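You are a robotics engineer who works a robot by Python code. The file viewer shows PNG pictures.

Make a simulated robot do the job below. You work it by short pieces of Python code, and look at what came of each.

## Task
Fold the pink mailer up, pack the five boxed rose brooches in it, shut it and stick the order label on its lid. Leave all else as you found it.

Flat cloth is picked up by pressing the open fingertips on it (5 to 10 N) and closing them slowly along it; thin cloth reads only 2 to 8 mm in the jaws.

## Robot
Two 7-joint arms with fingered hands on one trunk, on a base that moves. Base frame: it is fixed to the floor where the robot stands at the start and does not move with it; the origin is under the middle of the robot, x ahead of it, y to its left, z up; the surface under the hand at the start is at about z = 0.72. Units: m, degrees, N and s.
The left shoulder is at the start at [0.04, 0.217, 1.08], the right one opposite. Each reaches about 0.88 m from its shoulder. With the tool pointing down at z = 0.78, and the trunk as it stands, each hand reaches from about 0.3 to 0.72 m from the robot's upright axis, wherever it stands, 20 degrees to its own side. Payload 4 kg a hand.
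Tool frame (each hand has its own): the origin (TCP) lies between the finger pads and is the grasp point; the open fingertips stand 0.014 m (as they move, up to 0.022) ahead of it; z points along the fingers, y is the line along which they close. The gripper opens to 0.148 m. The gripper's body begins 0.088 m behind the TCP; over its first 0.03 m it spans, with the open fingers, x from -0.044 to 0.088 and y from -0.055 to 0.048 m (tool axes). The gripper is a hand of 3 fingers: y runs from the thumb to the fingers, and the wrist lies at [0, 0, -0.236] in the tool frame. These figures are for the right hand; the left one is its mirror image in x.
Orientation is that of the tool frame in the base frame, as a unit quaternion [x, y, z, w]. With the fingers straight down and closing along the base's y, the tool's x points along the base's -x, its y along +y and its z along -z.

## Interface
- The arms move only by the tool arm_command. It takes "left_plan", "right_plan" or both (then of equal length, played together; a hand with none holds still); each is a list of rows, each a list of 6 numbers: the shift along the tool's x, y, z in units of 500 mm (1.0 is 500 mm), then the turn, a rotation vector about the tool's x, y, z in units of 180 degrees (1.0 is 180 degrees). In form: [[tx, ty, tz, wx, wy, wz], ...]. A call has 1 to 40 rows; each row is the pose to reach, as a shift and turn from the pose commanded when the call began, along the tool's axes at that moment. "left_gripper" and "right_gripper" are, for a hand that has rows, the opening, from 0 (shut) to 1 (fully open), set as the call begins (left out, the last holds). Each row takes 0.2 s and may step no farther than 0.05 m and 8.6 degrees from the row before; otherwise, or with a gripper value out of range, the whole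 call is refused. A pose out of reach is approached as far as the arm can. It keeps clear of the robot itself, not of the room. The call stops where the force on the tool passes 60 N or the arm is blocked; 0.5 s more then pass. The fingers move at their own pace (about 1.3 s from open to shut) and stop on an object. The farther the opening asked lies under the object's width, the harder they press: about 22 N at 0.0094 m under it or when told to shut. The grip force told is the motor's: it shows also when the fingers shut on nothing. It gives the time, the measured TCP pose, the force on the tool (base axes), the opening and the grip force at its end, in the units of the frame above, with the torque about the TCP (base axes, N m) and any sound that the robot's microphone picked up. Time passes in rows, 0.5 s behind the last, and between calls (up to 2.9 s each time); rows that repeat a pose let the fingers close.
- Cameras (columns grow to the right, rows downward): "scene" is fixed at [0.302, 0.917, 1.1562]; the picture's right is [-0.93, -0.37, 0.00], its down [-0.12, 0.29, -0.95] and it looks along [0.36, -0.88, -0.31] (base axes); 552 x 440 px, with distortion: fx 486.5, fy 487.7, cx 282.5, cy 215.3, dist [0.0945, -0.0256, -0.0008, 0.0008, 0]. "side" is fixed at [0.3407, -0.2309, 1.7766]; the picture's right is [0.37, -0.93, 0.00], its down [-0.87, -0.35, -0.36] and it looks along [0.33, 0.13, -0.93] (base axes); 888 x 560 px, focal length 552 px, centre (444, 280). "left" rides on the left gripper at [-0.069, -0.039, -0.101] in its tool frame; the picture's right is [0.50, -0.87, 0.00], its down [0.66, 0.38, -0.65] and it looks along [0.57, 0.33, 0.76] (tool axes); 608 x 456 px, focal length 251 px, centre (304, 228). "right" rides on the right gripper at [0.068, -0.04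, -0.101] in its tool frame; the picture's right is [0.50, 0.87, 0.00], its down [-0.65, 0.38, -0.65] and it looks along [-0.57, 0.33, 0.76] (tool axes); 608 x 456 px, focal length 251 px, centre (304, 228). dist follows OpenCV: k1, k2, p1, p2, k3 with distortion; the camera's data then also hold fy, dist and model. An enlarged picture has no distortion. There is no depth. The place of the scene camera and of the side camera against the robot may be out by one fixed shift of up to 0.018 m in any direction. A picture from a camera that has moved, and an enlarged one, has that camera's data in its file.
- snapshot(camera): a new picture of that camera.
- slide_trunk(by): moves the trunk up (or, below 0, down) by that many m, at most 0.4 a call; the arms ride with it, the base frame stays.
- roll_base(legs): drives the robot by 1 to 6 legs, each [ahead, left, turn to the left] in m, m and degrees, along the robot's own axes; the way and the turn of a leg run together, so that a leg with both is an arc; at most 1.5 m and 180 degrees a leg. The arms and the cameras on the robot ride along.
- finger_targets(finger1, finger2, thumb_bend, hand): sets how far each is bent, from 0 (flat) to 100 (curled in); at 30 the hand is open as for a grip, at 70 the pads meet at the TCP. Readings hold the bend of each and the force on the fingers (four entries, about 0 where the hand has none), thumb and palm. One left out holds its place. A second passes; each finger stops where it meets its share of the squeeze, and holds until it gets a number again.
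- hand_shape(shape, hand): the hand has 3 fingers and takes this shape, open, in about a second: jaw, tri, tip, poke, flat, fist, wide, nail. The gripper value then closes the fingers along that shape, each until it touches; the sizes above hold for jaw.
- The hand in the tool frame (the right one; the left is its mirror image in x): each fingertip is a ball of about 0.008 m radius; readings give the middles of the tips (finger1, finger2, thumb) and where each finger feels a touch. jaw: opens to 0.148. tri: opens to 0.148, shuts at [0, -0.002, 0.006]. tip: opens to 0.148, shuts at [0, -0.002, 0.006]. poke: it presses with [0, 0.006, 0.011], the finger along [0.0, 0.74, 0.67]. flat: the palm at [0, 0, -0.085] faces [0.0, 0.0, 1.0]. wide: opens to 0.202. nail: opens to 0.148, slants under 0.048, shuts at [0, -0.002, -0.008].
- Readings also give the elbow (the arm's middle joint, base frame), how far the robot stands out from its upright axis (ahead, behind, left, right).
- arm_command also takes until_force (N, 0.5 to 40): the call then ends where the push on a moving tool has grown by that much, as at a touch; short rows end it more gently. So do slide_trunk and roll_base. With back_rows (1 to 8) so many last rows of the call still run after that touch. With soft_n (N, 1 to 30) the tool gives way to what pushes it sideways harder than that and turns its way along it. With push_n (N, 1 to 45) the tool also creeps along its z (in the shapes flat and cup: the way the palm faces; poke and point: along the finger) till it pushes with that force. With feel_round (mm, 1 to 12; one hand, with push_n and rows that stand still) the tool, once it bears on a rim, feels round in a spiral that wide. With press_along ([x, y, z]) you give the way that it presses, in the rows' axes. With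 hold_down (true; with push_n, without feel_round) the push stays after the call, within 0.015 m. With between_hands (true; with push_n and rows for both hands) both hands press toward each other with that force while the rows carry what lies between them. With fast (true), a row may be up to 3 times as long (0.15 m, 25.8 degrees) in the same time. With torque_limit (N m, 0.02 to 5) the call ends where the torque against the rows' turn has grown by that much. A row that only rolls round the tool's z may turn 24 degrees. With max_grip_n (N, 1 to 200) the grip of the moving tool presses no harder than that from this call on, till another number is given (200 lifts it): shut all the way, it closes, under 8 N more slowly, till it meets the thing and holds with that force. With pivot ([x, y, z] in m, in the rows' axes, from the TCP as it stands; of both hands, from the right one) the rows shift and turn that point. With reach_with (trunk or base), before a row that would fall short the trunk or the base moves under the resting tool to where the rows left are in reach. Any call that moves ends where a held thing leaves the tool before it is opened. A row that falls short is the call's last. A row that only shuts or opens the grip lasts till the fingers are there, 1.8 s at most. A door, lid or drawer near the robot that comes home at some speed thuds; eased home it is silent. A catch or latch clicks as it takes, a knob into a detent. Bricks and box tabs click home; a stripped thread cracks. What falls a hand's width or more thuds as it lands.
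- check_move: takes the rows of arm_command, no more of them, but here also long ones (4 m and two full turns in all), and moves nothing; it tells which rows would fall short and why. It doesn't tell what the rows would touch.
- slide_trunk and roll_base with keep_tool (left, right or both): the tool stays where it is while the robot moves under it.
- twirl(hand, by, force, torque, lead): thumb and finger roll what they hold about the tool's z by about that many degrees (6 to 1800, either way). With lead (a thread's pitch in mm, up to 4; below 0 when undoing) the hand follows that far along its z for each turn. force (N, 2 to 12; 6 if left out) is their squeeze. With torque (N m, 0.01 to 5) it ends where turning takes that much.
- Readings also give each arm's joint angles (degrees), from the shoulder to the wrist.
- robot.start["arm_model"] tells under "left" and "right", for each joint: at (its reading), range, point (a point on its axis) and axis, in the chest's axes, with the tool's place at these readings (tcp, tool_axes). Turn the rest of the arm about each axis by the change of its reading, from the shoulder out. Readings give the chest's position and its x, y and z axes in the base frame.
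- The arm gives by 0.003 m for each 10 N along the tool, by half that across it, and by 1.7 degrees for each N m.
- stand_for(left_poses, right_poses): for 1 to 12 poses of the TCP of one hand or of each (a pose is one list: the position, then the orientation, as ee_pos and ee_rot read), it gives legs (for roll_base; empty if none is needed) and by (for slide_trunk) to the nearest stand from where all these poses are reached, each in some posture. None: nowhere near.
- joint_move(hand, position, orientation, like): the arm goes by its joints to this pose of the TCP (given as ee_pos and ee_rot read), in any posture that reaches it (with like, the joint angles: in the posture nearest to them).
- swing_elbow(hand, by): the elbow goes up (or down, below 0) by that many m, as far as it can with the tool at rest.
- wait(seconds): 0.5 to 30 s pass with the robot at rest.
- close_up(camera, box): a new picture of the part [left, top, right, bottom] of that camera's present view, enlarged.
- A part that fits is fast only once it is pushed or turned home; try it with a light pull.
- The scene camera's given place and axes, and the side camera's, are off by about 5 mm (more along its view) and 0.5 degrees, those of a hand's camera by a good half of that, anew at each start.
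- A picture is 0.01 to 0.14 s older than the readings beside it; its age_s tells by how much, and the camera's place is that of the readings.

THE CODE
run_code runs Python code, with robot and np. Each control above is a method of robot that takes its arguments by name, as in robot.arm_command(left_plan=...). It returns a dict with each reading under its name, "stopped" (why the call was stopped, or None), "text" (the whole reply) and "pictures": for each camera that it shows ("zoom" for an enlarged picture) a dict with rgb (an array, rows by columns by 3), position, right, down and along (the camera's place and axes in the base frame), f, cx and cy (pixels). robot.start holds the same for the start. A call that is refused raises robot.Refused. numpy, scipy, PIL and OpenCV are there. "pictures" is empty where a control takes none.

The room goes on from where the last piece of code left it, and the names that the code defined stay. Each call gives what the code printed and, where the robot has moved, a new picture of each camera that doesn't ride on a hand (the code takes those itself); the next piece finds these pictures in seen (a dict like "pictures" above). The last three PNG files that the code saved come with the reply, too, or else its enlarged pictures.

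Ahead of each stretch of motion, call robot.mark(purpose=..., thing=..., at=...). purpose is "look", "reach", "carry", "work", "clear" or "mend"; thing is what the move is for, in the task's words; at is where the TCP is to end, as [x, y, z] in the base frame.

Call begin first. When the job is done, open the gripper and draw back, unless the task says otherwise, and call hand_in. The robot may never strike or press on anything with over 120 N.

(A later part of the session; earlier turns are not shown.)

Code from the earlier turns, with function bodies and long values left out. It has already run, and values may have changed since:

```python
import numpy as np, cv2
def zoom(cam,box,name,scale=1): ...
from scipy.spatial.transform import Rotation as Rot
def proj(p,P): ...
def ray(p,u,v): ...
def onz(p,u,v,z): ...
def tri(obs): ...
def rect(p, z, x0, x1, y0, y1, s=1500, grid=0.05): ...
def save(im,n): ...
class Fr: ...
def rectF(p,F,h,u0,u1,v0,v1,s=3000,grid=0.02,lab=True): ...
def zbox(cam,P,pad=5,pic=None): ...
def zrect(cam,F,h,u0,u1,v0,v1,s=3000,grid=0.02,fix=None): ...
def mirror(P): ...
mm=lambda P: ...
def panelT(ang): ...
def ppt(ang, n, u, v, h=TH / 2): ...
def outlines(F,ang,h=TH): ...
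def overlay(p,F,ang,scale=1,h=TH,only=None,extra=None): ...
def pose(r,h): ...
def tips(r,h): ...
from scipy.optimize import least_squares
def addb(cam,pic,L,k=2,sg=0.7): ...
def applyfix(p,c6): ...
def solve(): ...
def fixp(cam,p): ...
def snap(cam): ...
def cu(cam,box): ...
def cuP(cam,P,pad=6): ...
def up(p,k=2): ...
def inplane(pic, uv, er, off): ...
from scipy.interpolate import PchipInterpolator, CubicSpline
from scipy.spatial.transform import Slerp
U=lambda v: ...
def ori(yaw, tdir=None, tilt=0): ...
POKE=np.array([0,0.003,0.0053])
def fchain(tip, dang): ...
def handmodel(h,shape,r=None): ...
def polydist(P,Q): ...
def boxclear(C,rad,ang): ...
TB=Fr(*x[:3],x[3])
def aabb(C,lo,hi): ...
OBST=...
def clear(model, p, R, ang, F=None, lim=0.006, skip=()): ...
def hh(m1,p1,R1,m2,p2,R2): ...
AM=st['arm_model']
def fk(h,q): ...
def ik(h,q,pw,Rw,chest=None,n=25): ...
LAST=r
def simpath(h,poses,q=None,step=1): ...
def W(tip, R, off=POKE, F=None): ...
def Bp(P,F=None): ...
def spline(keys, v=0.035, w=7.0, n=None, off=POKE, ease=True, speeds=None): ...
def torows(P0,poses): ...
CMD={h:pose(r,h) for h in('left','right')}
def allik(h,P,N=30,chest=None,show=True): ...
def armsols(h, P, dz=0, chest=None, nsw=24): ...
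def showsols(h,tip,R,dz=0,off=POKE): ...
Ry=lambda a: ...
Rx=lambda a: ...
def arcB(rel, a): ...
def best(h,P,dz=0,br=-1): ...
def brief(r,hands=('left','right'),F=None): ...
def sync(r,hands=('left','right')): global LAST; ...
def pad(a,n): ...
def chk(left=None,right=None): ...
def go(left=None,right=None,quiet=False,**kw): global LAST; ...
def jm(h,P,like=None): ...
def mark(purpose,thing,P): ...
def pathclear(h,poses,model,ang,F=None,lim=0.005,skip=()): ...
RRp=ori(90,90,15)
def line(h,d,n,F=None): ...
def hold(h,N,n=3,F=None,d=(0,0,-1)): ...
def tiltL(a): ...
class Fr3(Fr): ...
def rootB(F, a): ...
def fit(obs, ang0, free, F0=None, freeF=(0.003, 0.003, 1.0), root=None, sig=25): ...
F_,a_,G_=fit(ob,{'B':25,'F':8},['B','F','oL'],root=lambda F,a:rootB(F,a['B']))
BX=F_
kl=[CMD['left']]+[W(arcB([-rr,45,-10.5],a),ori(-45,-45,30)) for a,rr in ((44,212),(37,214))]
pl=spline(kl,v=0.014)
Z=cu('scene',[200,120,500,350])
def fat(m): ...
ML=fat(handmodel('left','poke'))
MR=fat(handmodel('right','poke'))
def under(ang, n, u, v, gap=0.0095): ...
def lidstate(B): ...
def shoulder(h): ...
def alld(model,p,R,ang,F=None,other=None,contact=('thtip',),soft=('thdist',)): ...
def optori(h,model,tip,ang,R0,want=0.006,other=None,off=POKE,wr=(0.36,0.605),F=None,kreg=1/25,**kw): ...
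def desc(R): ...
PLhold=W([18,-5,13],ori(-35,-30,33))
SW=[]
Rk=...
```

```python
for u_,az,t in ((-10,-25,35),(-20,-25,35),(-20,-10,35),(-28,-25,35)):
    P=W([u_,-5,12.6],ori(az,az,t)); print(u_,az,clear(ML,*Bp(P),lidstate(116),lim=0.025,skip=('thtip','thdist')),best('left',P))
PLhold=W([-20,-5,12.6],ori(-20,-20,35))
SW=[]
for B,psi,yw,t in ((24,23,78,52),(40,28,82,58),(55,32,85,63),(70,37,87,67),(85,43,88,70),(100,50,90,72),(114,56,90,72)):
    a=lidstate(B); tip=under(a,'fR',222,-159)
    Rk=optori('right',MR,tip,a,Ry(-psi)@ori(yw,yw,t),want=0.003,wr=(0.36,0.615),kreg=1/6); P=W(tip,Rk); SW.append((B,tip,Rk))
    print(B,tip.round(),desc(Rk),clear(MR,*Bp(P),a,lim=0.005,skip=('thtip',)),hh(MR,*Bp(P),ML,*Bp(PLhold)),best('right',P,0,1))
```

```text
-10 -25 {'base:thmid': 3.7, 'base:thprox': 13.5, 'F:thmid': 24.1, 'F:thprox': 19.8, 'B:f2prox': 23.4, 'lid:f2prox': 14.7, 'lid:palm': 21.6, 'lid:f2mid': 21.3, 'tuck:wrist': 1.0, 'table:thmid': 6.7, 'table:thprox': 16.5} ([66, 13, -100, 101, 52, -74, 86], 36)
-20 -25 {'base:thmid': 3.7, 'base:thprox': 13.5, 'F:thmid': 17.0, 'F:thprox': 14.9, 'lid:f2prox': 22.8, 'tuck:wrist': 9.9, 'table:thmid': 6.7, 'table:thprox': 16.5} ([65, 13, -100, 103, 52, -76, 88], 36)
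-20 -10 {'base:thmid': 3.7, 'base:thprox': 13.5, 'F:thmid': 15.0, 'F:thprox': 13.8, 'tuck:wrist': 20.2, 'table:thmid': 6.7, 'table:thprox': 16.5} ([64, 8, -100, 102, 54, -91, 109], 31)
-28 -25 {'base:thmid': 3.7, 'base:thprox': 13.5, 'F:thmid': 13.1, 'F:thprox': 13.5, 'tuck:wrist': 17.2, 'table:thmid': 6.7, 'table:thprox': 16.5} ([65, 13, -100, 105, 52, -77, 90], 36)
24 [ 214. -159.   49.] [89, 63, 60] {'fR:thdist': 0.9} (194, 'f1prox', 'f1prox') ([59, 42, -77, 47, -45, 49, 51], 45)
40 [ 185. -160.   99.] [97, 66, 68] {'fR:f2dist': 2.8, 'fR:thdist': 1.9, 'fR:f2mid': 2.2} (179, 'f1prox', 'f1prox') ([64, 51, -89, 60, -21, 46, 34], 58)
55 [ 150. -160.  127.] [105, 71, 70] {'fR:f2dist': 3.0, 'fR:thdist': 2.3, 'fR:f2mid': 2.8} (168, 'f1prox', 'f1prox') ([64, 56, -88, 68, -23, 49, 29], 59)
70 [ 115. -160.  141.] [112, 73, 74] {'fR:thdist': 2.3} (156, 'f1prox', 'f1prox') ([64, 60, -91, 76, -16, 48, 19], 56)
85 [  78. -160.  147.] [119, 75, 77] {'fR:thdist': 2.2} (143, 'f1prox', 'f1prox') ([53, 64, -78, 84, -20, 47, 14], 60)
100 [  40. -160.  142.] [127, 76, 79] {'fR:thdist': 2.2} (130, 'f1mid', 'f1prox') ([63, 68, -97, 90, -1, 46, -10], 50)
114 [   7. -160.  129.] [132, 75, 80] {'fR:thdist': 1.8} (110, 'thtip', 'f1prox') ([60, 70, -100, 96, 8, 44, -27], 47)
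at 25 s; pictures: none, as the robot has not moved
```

```python
def timed(keys,ts,N,off=POKE):
    # keys at given row numbers (ts[0]=0)
    P=np.array([p+R@off for p,R in keys]); f=PchipInterpolator(np.r_[-1,ts,ts[-1]+1],np.r_[P[:1],P,P[-1:]]); sl=Slerp(ts,Rot.from_matrix([R for p,R in keys]))
    out=[]
    for t in np.minimum(np.arange(1,N+1),ts[-1]):
        R=sl(t).as_matrix(); out.append((f(t)-R@off,R))
    pp=[keys[0]]+out
    ms=max(np.linalg.norm(a[0]-b[0]) for a,b in zip(pp,pp[1:])); ma=max(np.degrees(Rot.from_matrix(a[1].T@b[1]).magnitude()) for a,b in zip(pp,pp[1:]))
    if ms>0.0495 or ma>8.55: print('TOO FAST',round(ms,3),round(ma,1))
    return out
o30=ori(-45,-45,30)
kl=[CMD['left'],W(arcB([-218,45,-10.5],26),o30),W(arcB([-246,52,-10.5],24),o30),W(arcB([-246,50,0],32),ori(-42,-42,27)),W(arcB([-208,38,0],32),ori(-38,-38,24)),W(arcB([-165,22,12],18),ori(-32,-32,26)),W(arcB([-122,6,12],7),ori(-24,-24,31)),W([-20,-5,18],ori(-20,-20,35))]
pl=timed(kl,[0,3,5,8,11,15,19,23],23)
B0,tip0,R0_=SW[0]
pre=W(tip0+[-8,-36,-5],R0_)
kr=[CMD['right'],CMD['right'],W([120,-75,55],RRp),W([165,-170,105],ori(90,75,38)),W(tip0+[-10,-48,25],R0_),pre]
pr=timed(kr,[0,3,6,12,18,22],23)
a=24
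for i,(P,Q) in enumerate(zip(pl,pr)):
    if i>=8:
        while a>0:
            G=rootB(BX,a); c_=clear(ML,*Bp(P,G),{'B':24},G,lim=0.0)
            c_={k:v for k,v in c_.items() if not k.startswith('table')}
            if not c_: break
            a-=0.5
    G=rootB(BX,a)
    print(i,a,clear(ML,*Bp(P,G),{'B':24},G,lim=0.004),clear(MR,*Bp(Q,G),{'B':24},G,lim=0.006),hh(ML,*P,MR,*Q)[0])
print(chk(pl,pr))
```

```text
0 24 {} {'B:thdist': 2.7, 'B:thtip': 0.3, 'table:thdist': 5.7, 'table:thtip': 3.3} 172
1 24 {'F:thmid': -2.4, 'F:thdist': -2.9, 'F:thtip': -1.5} {'B:thdist': 2.7, 'B:thtip': 0.3, 'table:thdist': 5.7, 'table:thtip': 3.3} 177
2 24 {'F:thmid': -1.3, 'F:thdist': -7.6, 'F:thtip': -8.1} {'B:thdist': 2.7, 'B:thtip': 0.3, 'table:thdist': 5.7, 'table:thtip': 3.3} 184
3 24 {'F:thdist': 3.8, 'F:thtip': 0.6} {} 200
4 24 {} {} 212
5 24 {} {} 215
6 24 {} {} 221
7 24 {} {} 230
8 24 {} {} 239
9 24 {} {} 246
10 24 {} {} 249
11 24 {} {} 253
12 24 {'F:thmid': 1.7, 'F:thdist': 0.9, 'F:thtip': 1.8} {} 256
13 21.0 {'F:thmid': 1.6, 'F:thdist': 0.7, 'F:thtip': 1.0} {} 259
14 18.0 {'F:thmid': 2.2, 'F:thdist': 1.1, 'F:thtip': 1.0} {} 261
15 15.5 {'base:thdist': 1.9, 'base:thtip': 0.2, 'F:thmid': 1.5, 'F:thdist': 0.2, 'F:thtip': 0.1} {} 261
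16 12.0 {'base:thdist': 1.5, 'base:thtip': 1.2, 'F:thmid': 3.3, 'F:thdist': 1.8} {} 256
17 9.5 {'base:thmid': 2.5, 'base:thdist': 0.5, 'base:thtip': 0.2, 'F:thmid': 2.8, 'F:thdist': 3.4} {} 249
18 7.0 {'base:thmid': 3.7, 'base:thdist': 1.4, 'base:thtip': 1.0} {} 239
19 6.0 {'base:thmid': 2.7, 'base:thdist': 0.5, 'base:thtip': 0.1} {} 229
20 4.5 {'base:thmid': 3.1, 'base:thdist': 0.8, 'base:thtip': 0.4} {} 218
21 3.5 {'base:thmid': 3.0, 'base:thdist': 0.7, 'base:thtip': 0.3} {} 211
22 3.0 {'base:thmid': 3.0, 'base:thdist': 0.8, 'base:thtip': 0.4} {} 209
every row is in reach
left fingertips at the last pose, as now bent (base frame): [[0.46, -0.092, 0.771], [0.477, -0.066, 0.773], [0.481, -0.087, 0.735]]
right fingertips at the last pose, as now bent (base frame): [[0.629, -0.337, 0.777], [0.656, -0.35, 0.79], [0.663, -0.323, 0.757]]
at 25 s; pictures: scene, side
```

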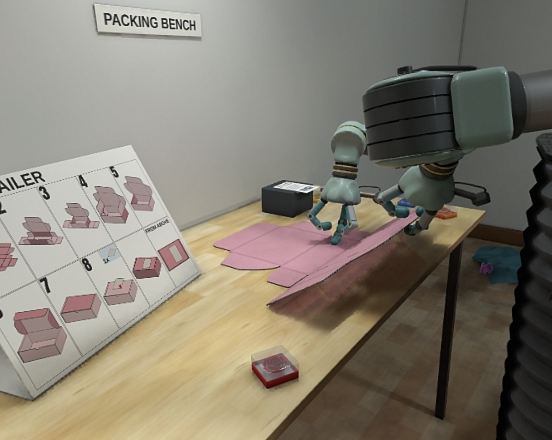

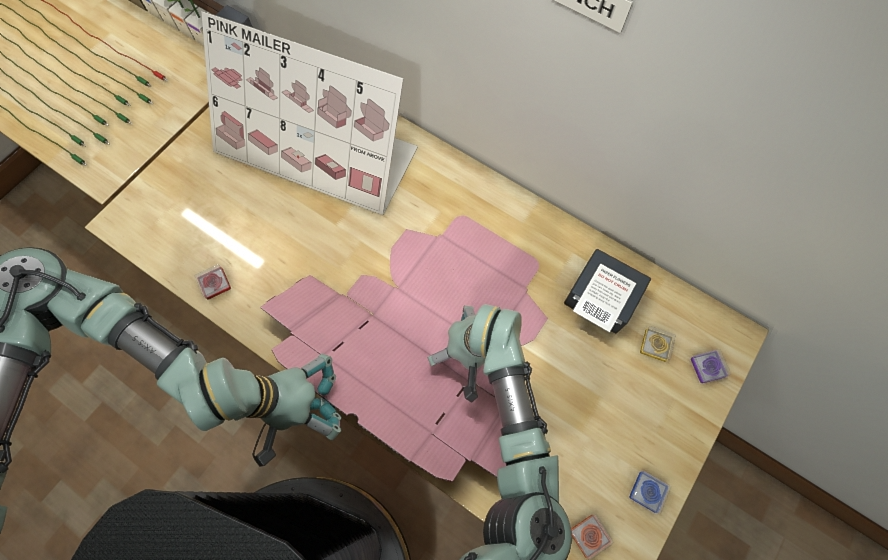

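```python
kl[1]=W(arcB([-218,45,-10.5],24),o30); kl[2]=W(arcB([-246,52,-10.5],22),o30)
pl=timed(kl,[0,3,5,8,11,15,19,23],23)
mark('reach','pink mailer base',pl[-1])
r=go(pl,pr)
mark('work','pink mailer base',W([-20,-5,12.6],ori(-20,-20,35)))
r=go(left=line('left',[0,0,-10],5),until_force=5)
Z=cu('scene',[200,120,500,350]); save(overlay(Z,BX,{'B':24,'lid':-1},2),'a.png')
Zs=cu('side',[250,190,585,510]); save(overlay(Zs,BX,{'B':24,'lid':-1},1.4),'b.png')
save(up(snap('right')),'c.png')
```

```text
t 30.8 stopped: None chest z 1.1381
  left thumb [-20.9  -4.3  15.1] tcp [-24.6  -3.1  19.8] F [-0.   0.2 -0.2] ff [0.0, 0.1, 0.0, 0.1, 0.0, 0.0] q [67, 12, -102, 105, 52, -81, 98] w 0.0001 err 1.0 0.2
  right thumb [ 205.7 -196.8   39.1] tcp [ 203.7 -201.2   41.5] F [-1.   0.3 -0.1] ff [0.0, 0.1, 0.0, 0.0, 0.0, 0.1] q [42, 38, -29, 49, -93, 68, 56] w 0.0001 err 3.5 0.4
  > left joints allow a turn about the tool's z of: [310.0, -110.0]
  > right joints allow a turn about the tool's z of: [120.0, -220.0]
t 32.7 stopped: stopped in row 5 (left hand): the force on the tool changed by as much as was asked; the commanded pose now lies on the row's line, as far along as the tool got chest z 1.1381
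  left thumb [-21.5  -6.2  11.9] tcp [-26.1  -4.1  14.8] F [0.8 0.7 4.8] ff [0.0, 0.0, 0.1, 0.0, 5.0, 0.1] q [66, 12, -102, 105, 52, -81, 98] w 0.0001 err 0.0 0.0
  right thumb [ 205.5 -196.7   39.4] tcp [ 203.5 -201.1   41.8] F [-0.3  0.3 -0.4] ff [0.0, 0.0, 0.1, 0.0, 0.0, 0.0] q [42, 38, -29, 49, -93, 68, 56] w 0.0001 err 3.2 0.4
  > left joints allow a turn about the tool's z of: [310.0, -110.0]
  > stopped in row 5 (left hand): the force on the tool changed by as much as was asked; the commanded pose now lies on the row's line, as far along as the tool got
  + left_touch [None, None, [0.0, -0.0034, 0.0114]]
at 33 s; pictures: scene, side, a.png, b.png, c.png
```

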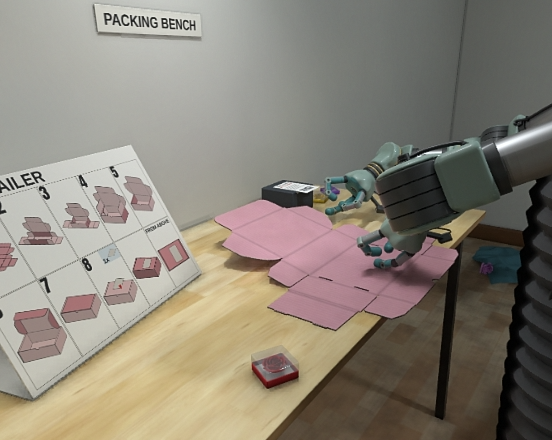

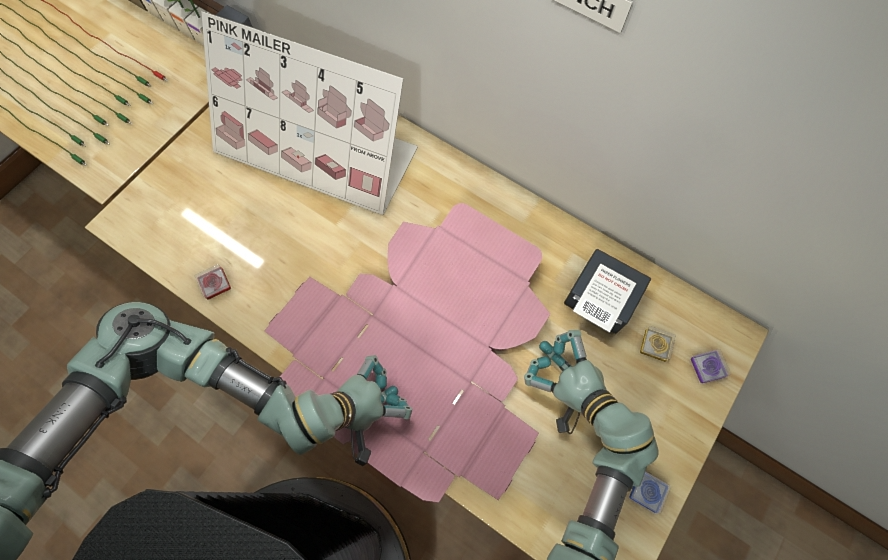

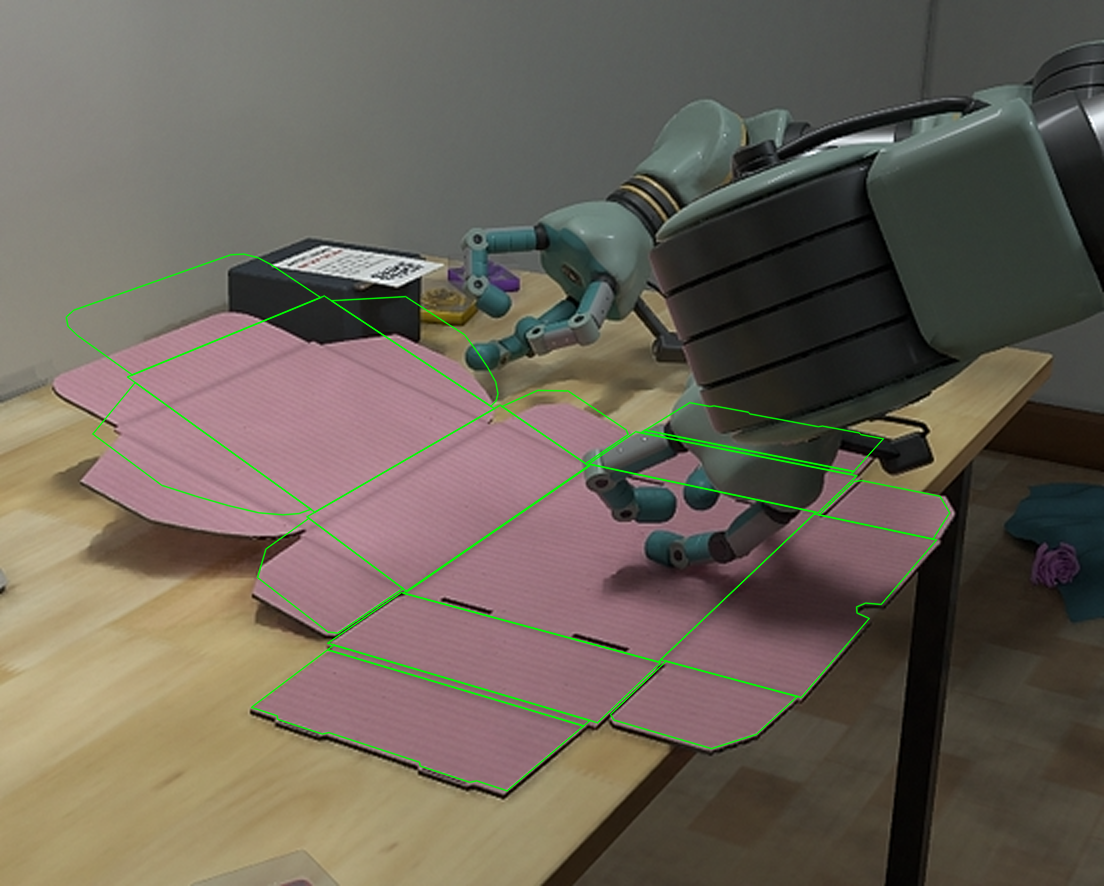

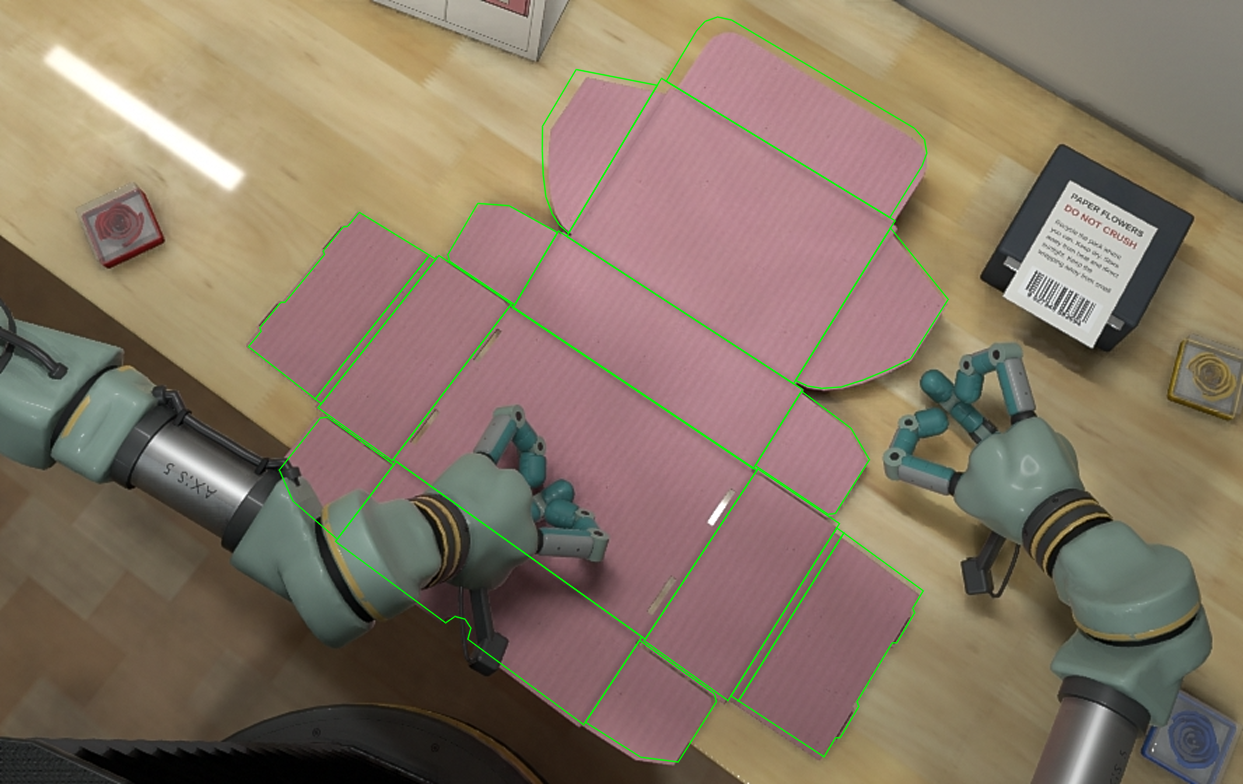

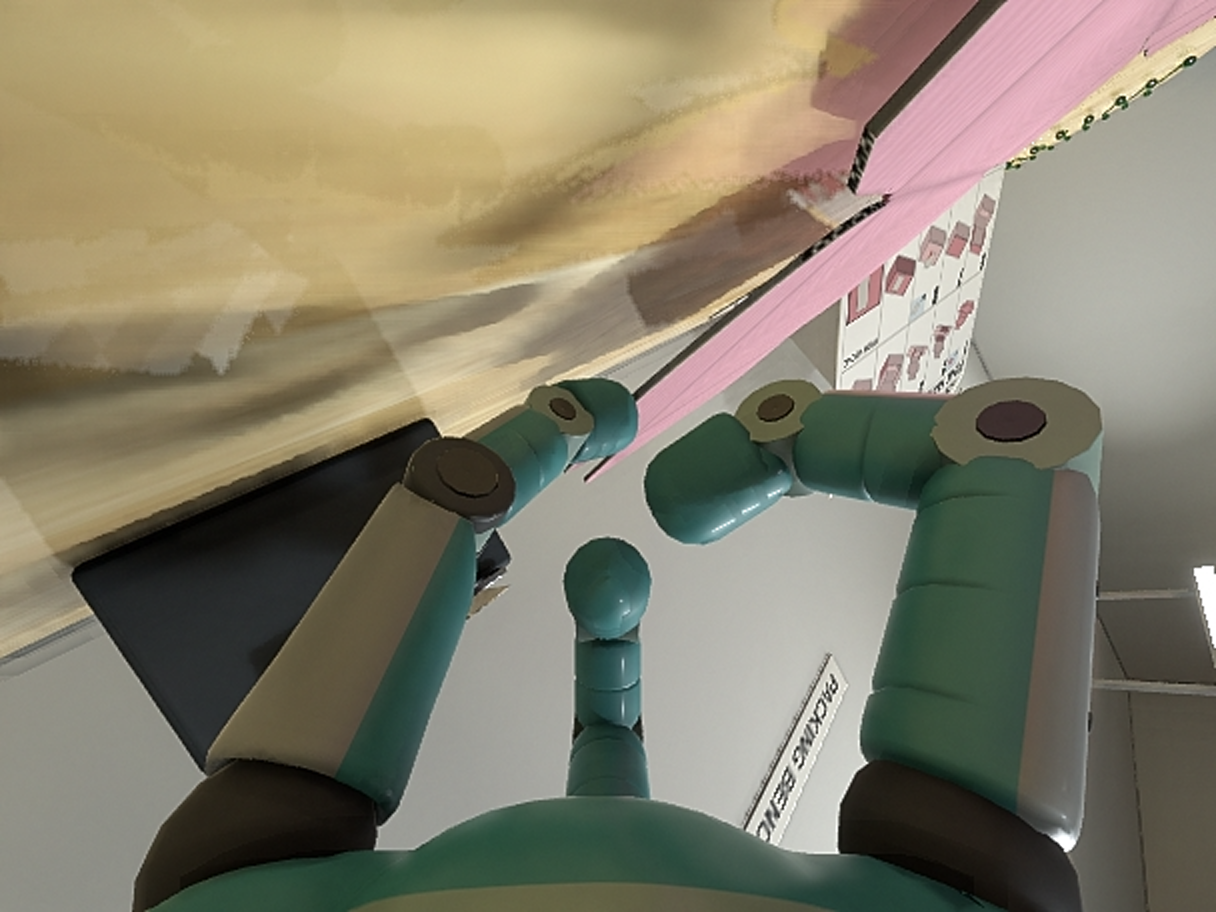

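```python
ob=[(Z,2,'iL',70.5,273.8,3,251,709),(Z,2,'iL',-70.5,273.8,3,502,792),(Z,2,'fL',268.7,174,3,81,479),(Z,2,'eBL',132.7,188.3,3,253,591),(Z,2,'lid',298.5,108.7,3,114,428),(Z,2,'eFR',-145.3,-164,3,954,512),
    (Zs,1.4,'iR',-70.5,-273.8,3,826,758),(Zs,1.4,'iR',70.5,-273.8,3,922,592),(Zs,1.4,'iL',-70.5,273.8,3,248,346),(Zs,1.4,'fL',268.7,174,3,587,77),(Zs,1.4,'fR',268.7,-174,3,946,299)]
BX,ANG,_=fit(ob,{'B':15,'lid':0},['B','lid'],sig=10)
tip=under(ANG,'fR',222,-159); print(tip)
for t in (48,54,60):
    R=Ry(-13)@ori(72,72,t); P=W(tip+[0,0,-2],R); print(t,clear(MR,*Bp(P),ANG,lim=0.012),best('right',P,0,1))
```

```text
shift [-0.3  0.5  0. ] turn -0.11 {'B': 14.7, 'lid': -1.4} res mm [-0.2, -0.7, 1.8, -0.3, 0.1, 0.4, -0.3, -0.1, 0.3, -0.2, -2.3, 0.8, -2.3, -0.5, 0.2, -0.5, 0.0, 0.1, -0.6, 0.1, 1.2, 1.8]
[ 220.18988284 -159.           26.03407311]
48 {'fR:f1tip': 6.9, 'fR:thdist': 2.5, 'fR:f1mid': 9.5, 'fR:f2tip': 8.0, 'fR:f2dist': 8.0, 'fR:f1dist': 7.0, 'fR:thtip': 1.9, 'fR:thmid': 6.0, 'fR:f2mid': 9.9, 'table:thmid': 11.9, 'table:thdist': 11.8, 'table:thprox': 11.8} ([60, 40, -80, 45, -53, 48, 70], 43)
54 {'fR:f1tip': 6.8, 'fR:thdist': 3.0, 'fR:f1mid': 9.0, 'fR:f2tip': 8.1, 'fR:f2dist': 8.1, 'fR:f1dist': 6.7, 'fR:thtip': 1.9, 'fR:thmid': 7.9, 'fR:f2mid': 10.0, 'table:thmid': 7.9, 'table:thdist': 10.3, 'table:thprox': 6.2} ([58, 38, -75, 37, -47, 55, 57], 35)
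60 {'fR:f1tip': 7.1, 'fR:thdist': 3.6, 'fR:f1mid': 8.9, 'fR:f2tip': 8.6, 'fR:f2dist': 8.5, 'fR:f1dist': 6.8, 'fR:thtip': 1.9, 'fR:thmid': 9.8, 'fR:f2mid': 10.3, 'table:thmid': 3.3, 'table:thdist': 8.8, 'table:thprox': 0.7, 'table:cam': 0.9} ([56, 32, -69, 23, -47, 68, 43], 21)
at 33 s; pictures: none, as the robot has not moved
```

```python
r=hold('left',15,n=5)
def lidstate(B): 
    k=np.clip((B-15)/28,0,1); return {'B':B,'lid':-1.4+8.4*k,'fR':6*k}
Rh=Ry(-13)@ori(72,72,51)
kr=[CMD['right'],W([213,-193,26],Rh),W([220,-160,23.5],Rh)]
p1=spline(kr,v=0.012)
ks=[kr[-1]]+[W(under(lidstate(B),'fR',222,-159),R) for B,_,R in SW[:4]]
p2=spline(ks,v=0.016)
print(len(p1),len(p2),pathclear('right',p1,MR,ANG,lim=0.003)); print(chk(None,p1+p2))
```

```text
t 34.3 stopped: None chest z 1.138
  left thumb [-22.3  -4.9  11.3] tcp [-26.7  -3.6  12.7] F [-1.9  4.2 14.9] ff [0.1, 0.1, 0.0, 0.1, 15.6, 0.1] q [66, 12, -102, 104, 51, -81, 97] w 0.0001 err 0.0 0.0
  right thumb [ 204.3 -197.3   38.5] tcp [ 202.3 -201.8   40.9] F [-0.4 -0.2  0.7] ff [0.0, 0.0, 0.1, 0.1, 0.0, 0.0] q [42, 38, -29, 49, -93, 68, 56] w 0.0001 err 5.0 0.4
  > left joints allow a turn about the tool's z of: [310.0, -110.0]
  + left_mean force [-1.43, 2.89, 11.74]
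  + left_still pressing with 15
  + left_touch [None, None, [0.0004, -0.0022, 0.0103]]
  + right_mean force [0.23, -0.2, 0.0]
7 12 {'fR:thtip': (1.9, 4)}
every row is in reach
right fingertips at the last pose, as now bent (base frame): [[0.555, -0.294, 0.86], [0.58, -0.301, 0.88], [0.589, -0.27, 0.852]]
at 34 s; pictures: scene, side
```

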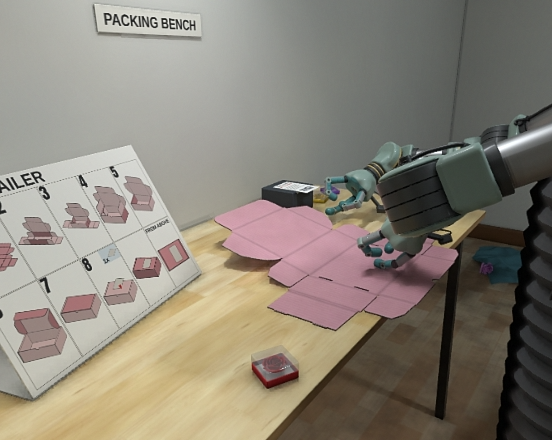

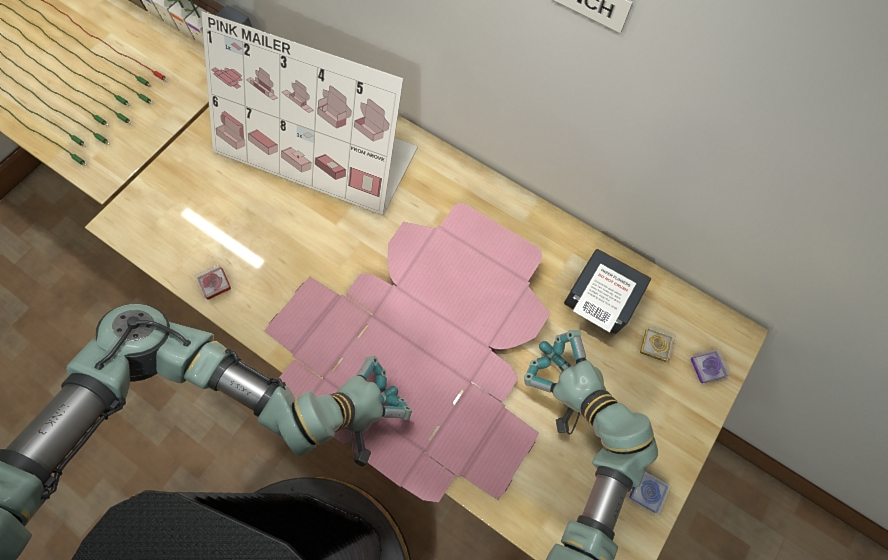

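```python
def est(h,r=None):
    r=r or LAST; p,R=pose(r,h); F=np.array(r[h+'_force'])
    if np.linalg.norm(F)<2.5: return p,R
    f=R.T@F; return p-R@(f*np.array([0.00015,0.00015,0.0003])),R
CMD['right']=est('right')
kr[0]=CMD['right']; p1=spline(kr,v=0.012)
mark('reach','pink mailer lid flap',p1[-1]); 
pr=p1+p2
mark('work','pink mailer back wall',pr[-1])
r=go(right=pr)
def views(ang,F=None,box1=[200,60,500,350],box2=[250,150,585,510],ov=True):
    global Z,Zs
    F=F or BX
    Z=cu('scene',box1); Zs=cu('side',box2)
    save(overlay(Z,F,ang,2) if ov else up(Z),'a.png'); save(overlay(Zs,F,ang,1.4) if ov else up(Zs,1.4),'b.png')
views(lidstate(70))
```

```text
t 38.7 stopped: None chest z 1.1374
  left thumb [-21.1  -6.9  12. ] tcp [-24.4  -5.6  17.3] F [-0.1  2.5 15. ] ff [0.0, 0.0, 0.0, 0.1, 14.4, 0.0] q [66, 12, -101, 105, 51, -81, 97] w 0.0001 err 5.5 0.0
  right thumb [ 125.7 -160.8  138.9] tcp [ 124.5 -165.9  140.2] F [ 1.6 -0.5 -1. ] ff [0.0, 0.3, 0.0, 0.1, 1.9, 0.1] q [31, 46, -22, 76, -82, 70, 47] w 0.0001 err 1.8 0.2
  > right joints allow a turn about the tool's z of: [130.0, -220.0]
  + left_still pressing with 15
  + left_touch [None, None, [0.0007, -0.0051, 0.0123]]
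  + right_touch [None, None, [0.0039, 0.004, 0.0044]]
at 39 s; pictures: scene, side, a.png, b.png
```

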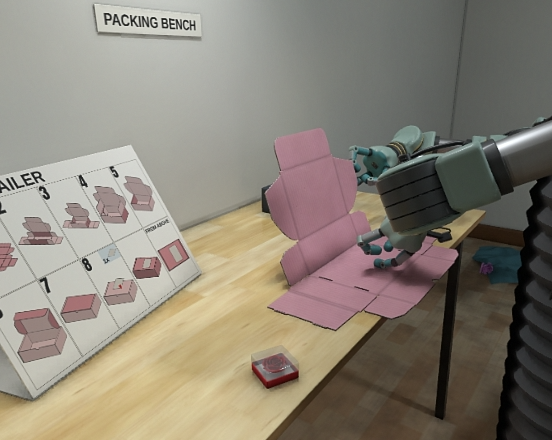

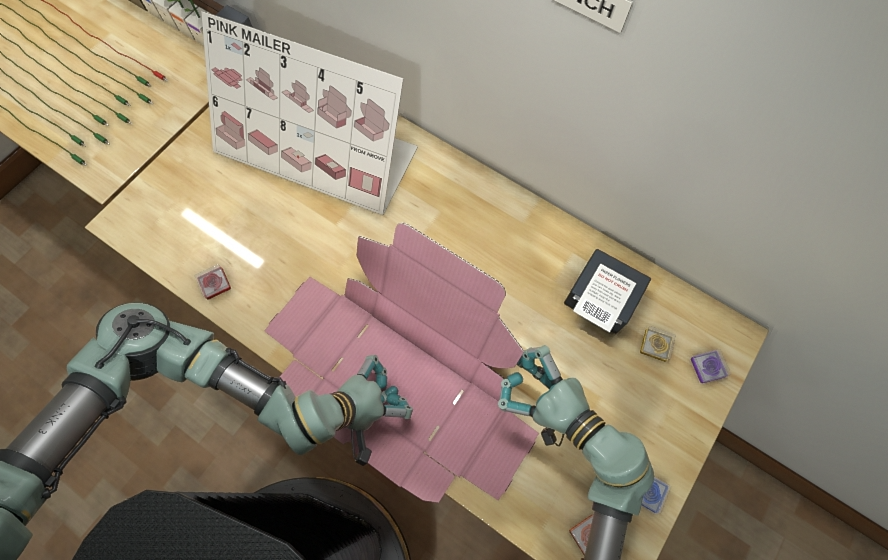

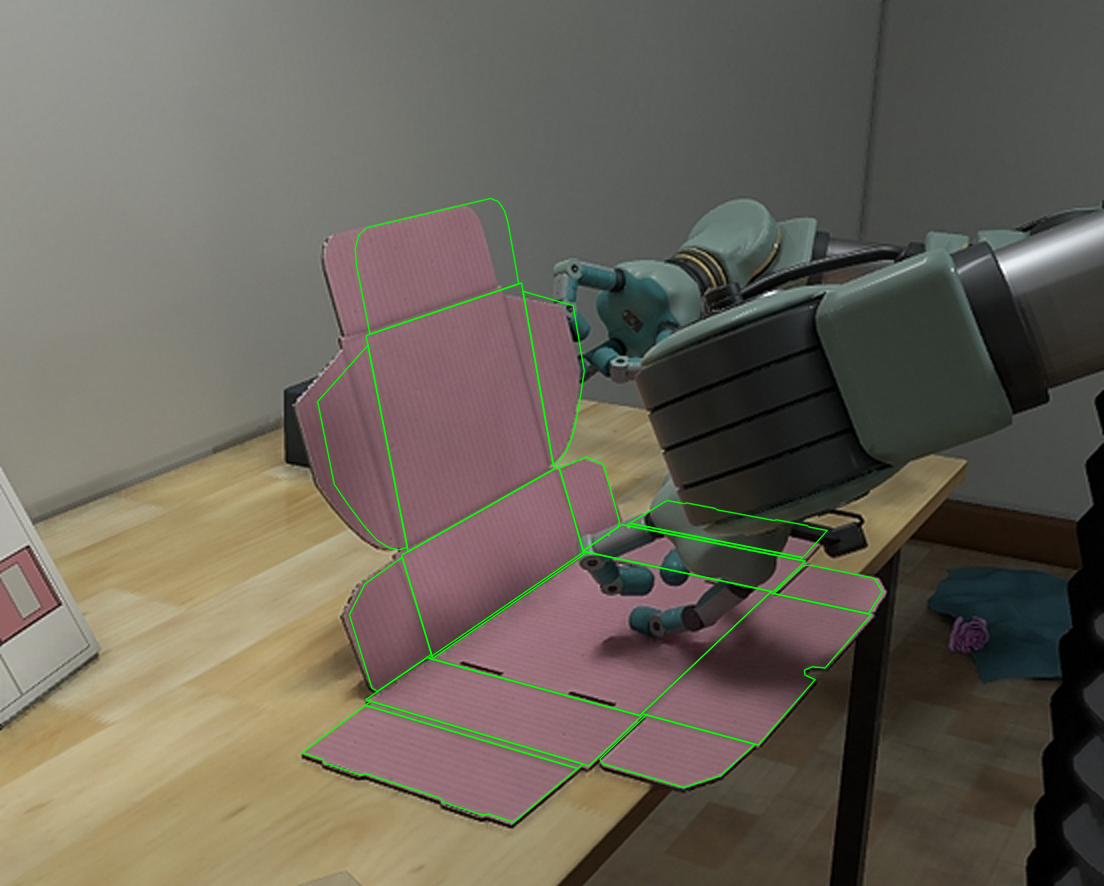

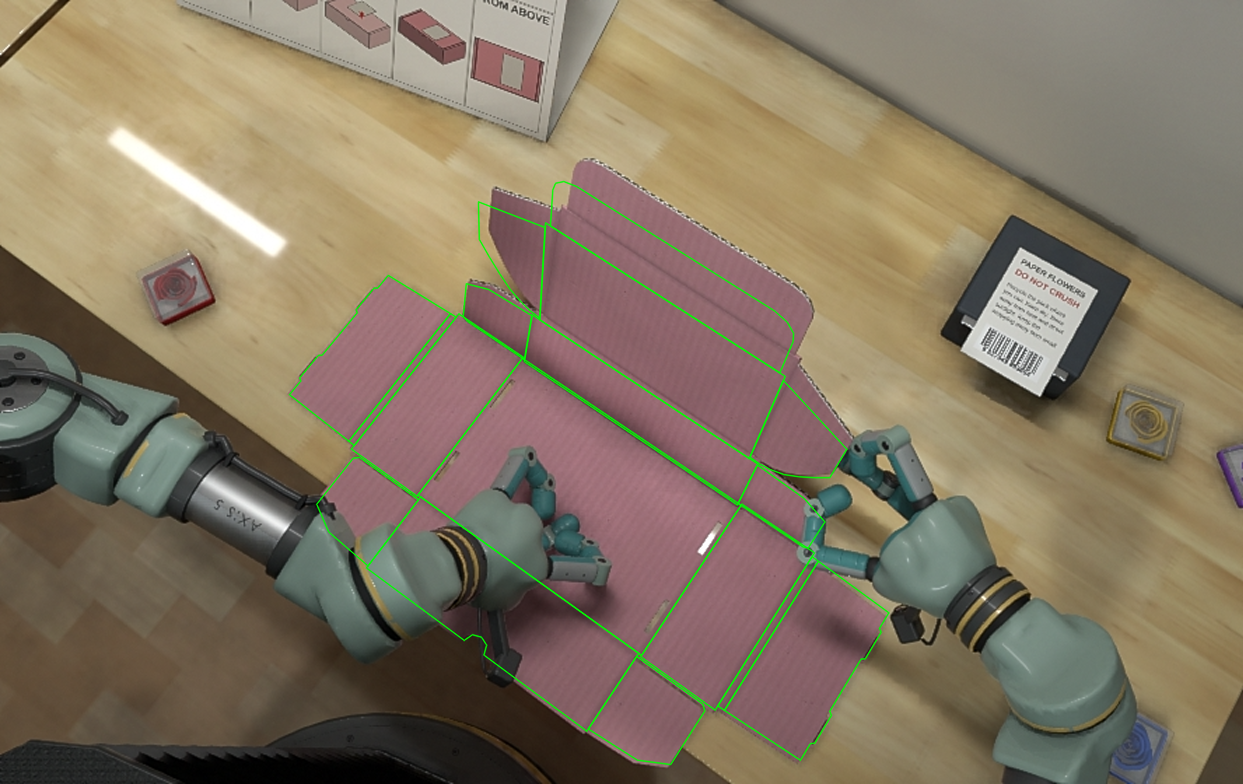

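```python
ob=[(Z,2,'iL',70.5,273.8,3,302,754),(Z,2,'iL',-70.5,273.8,3,511,823),(Z,2,'fL',268.7,174,3,299,404),(Z,2,'eBL',132.7,188.3,3,346,619),(Z,2,'lid',298.5,108.7,3,342,339),(Z,2,'lid',298.5,-108.7,3,499,289),(Z,2,'fR',268.7,-174,3,568,306),
    (Zs,1.4,'iR',-70.5,-273.8,3,801,760),(Zs,1.4,'iL',-70.5,273.8,3,291,395),(Zs,1.4,'fL',268.7,174,3,493,190),(Zs,1.4,'lid',298.5,-108.7,3,797,357)]
BX,ANG,_=fit(ob,{'B':65,'lid':4,'fR':15},['B','lid','fR'],sig=20)
Zr=snap('right'); save(overlay(Zr,BX,ANG,2),'a.png')
print(clear(MR,*Bp(pose(LAST,'right')),ANG,lim=0.006))
```

```text
shift [ 0.4 -0.1  0. ] turn 0.02 {'B': 67.2, 'lid': 3.6, 'fR': 18.6} res mm [-0.1, -0.8, 1.4, -0.5, -1.2, 0.8, -0.2, -2.4, 0.1, 0.9, 0.4, -1.1, -0.1, -0.6, -0.1, -0.1, -1.1, -0.4, -1.1, -0.4, 1.3, 0.7]
{'fR:thdist': 3.2, 'fR:thtip': 0.1}
at 39 s; pictures: a.png
```

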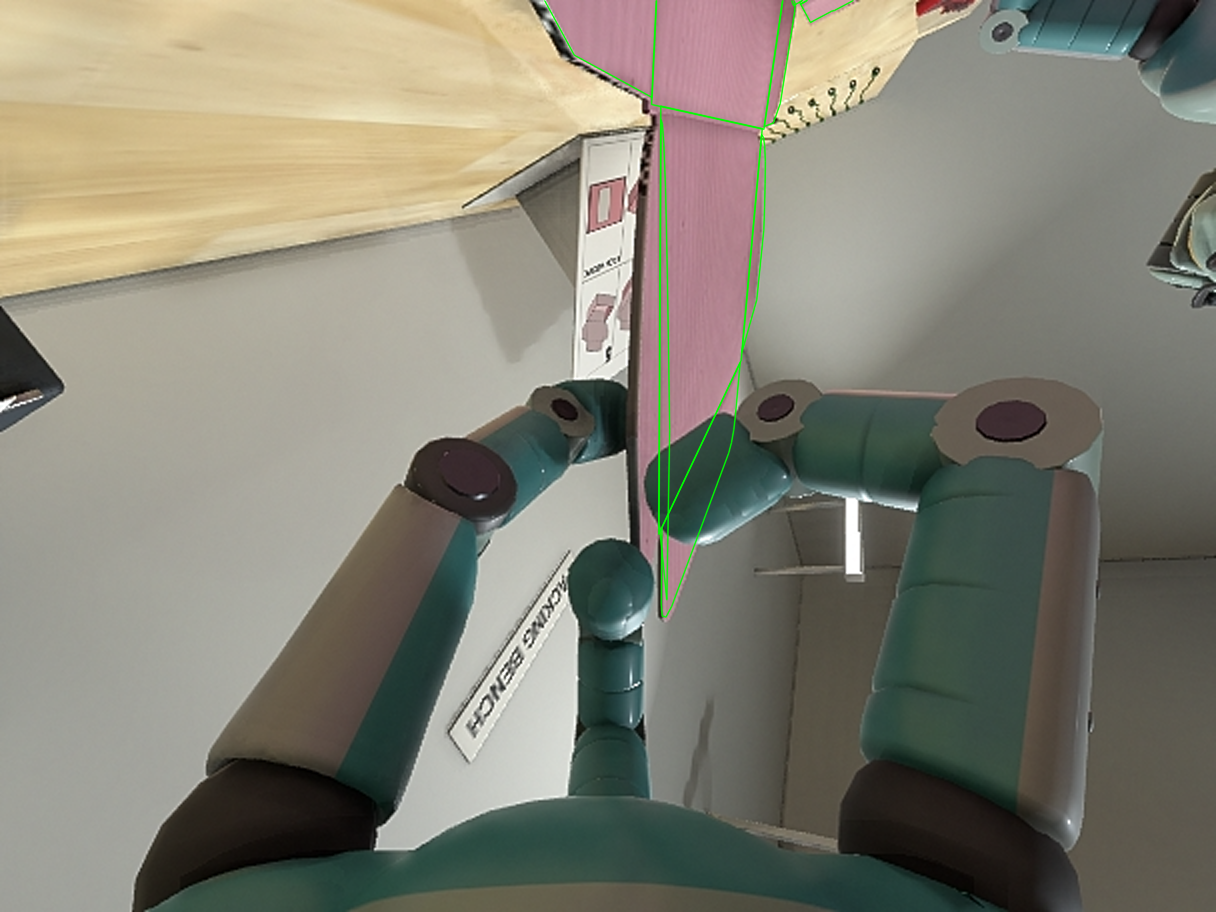

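```python
def lidstate(B): return {'B':B,'lid':4,'fR':19}
PLh=Bp(pose(LAST,'left'))
Rk=Bp(pose(LAST,'right'))[1]; SW2=[]
for B,psi in ((82,12),(96,20),(109,27),(121,33)):
    a=lidstate(B); tip=under(a,'fR',222,-158)
    R=optori('right',MR,tip,a,Ry(-psi*0.8)@Rk,want=0.004,wr=(0.36,0.615),kreg=1/8); P=W(tip,R); SW2.append((B,tip,R))
    print(B,tip.round(),desc(R),clear(MR,*Bp(P),a,lim=0.006,skip=('thtip',)),hh(MR,*Bp(P),ML,*PLh),clear(ML,*PLh,a,lim=0.02,skip=('thtip','thdist','thmid','thprox')))
CMD['right']=est('right')
pr=spline([CMD['right']]+[W(t,R) for _,t,R in SW2],v=0.016); print(len(pr),chk(None,pr))
```

```text
82 [  86. -159.  147.] [119, 71, 76] {'fR:thdist': 3.0} (138, 'f1prox', 'f1prox') {}
96 [  51. -159.  145.] [124, 70, 79] {'fR:thdist': 2.8} (125, 'f1mid', 'f1prox') {}
109 [  19. -159.  135.] [129, 69, 81] {'fR:thdist': 2.6} (112, 'f1mid', 'f1prox') {}
121 [  -8. -159.  120.] [132, 68, 82] {'fR:thdist': 2.3} (97, 'thtip', 'f1prox') {'lid:f2prox': 19.7, 'tuck:wrist': 12.6}
11 every row is in reach
right fingertips at the last pose, as now bent (base frame): [[0.431, -0.265, 0.831], [0.443, -0.27, 0.861], [0.465, -0.241, 0.837]]
at 39 s; pictures: scene, side
```

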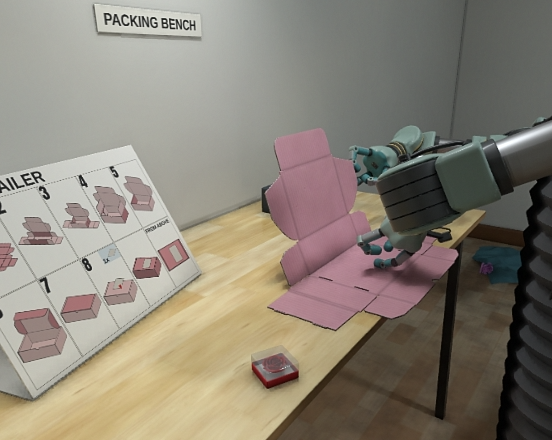

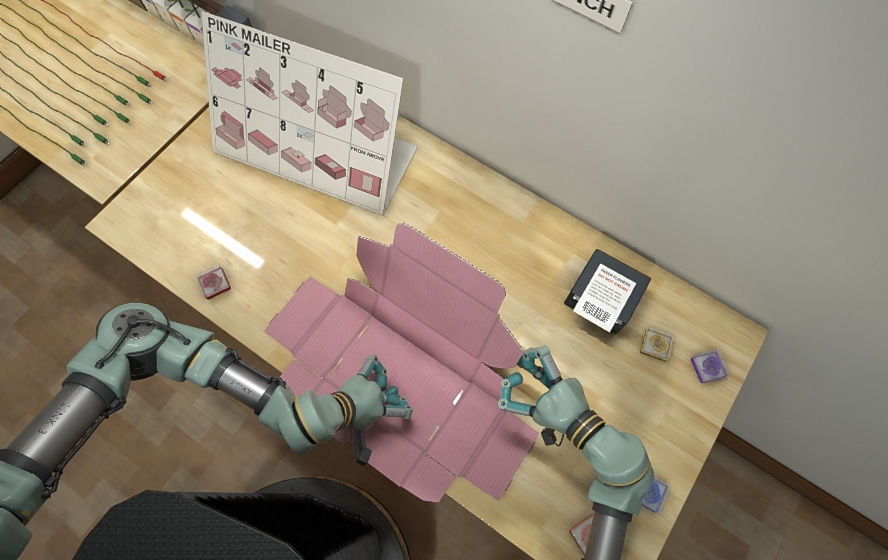

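```python
mark('work','pink mailer back wall',pr[-1])
r=go(right=pr)
views(lidstate(121))
```

```text
t 41.5 stopped: None chest z 1.1389
  left thumb [-21.5  -7.2  11. ] tcp [-24.9  -5.5  15.4] F [-1.4  2.6 15. ] ff [0.0, 0.0, 0.1, 0.0, 14.6, 0.0] q [66, 12, -101, 104, 51, -80, 97] w 0.0001 err 4.0 0.1
  right thumb [  -3.4 -159.5  119.9] tcp [  -5.1 -164.6  120.5] F [ 1.3 -0.8 -0.4] ff [0.0, 0.0, 0.0, 0.1, 1.4, 0.1] q [-4, 43, -2, 104, -76, 55, 25] w 0.0001 err 2.2 0.2
  > right joints allow a turn about the tool's z of: [250.0, -190.0]
  + left_still pressing with 15
  + left_touch [None, None, [0.0001, -0.0055, 0.011]]
  + right_touch [None, None, [0.0063, 0.0034, 0.0056]]
at 41 s; pictures: scene, side, a.png, b.png
```

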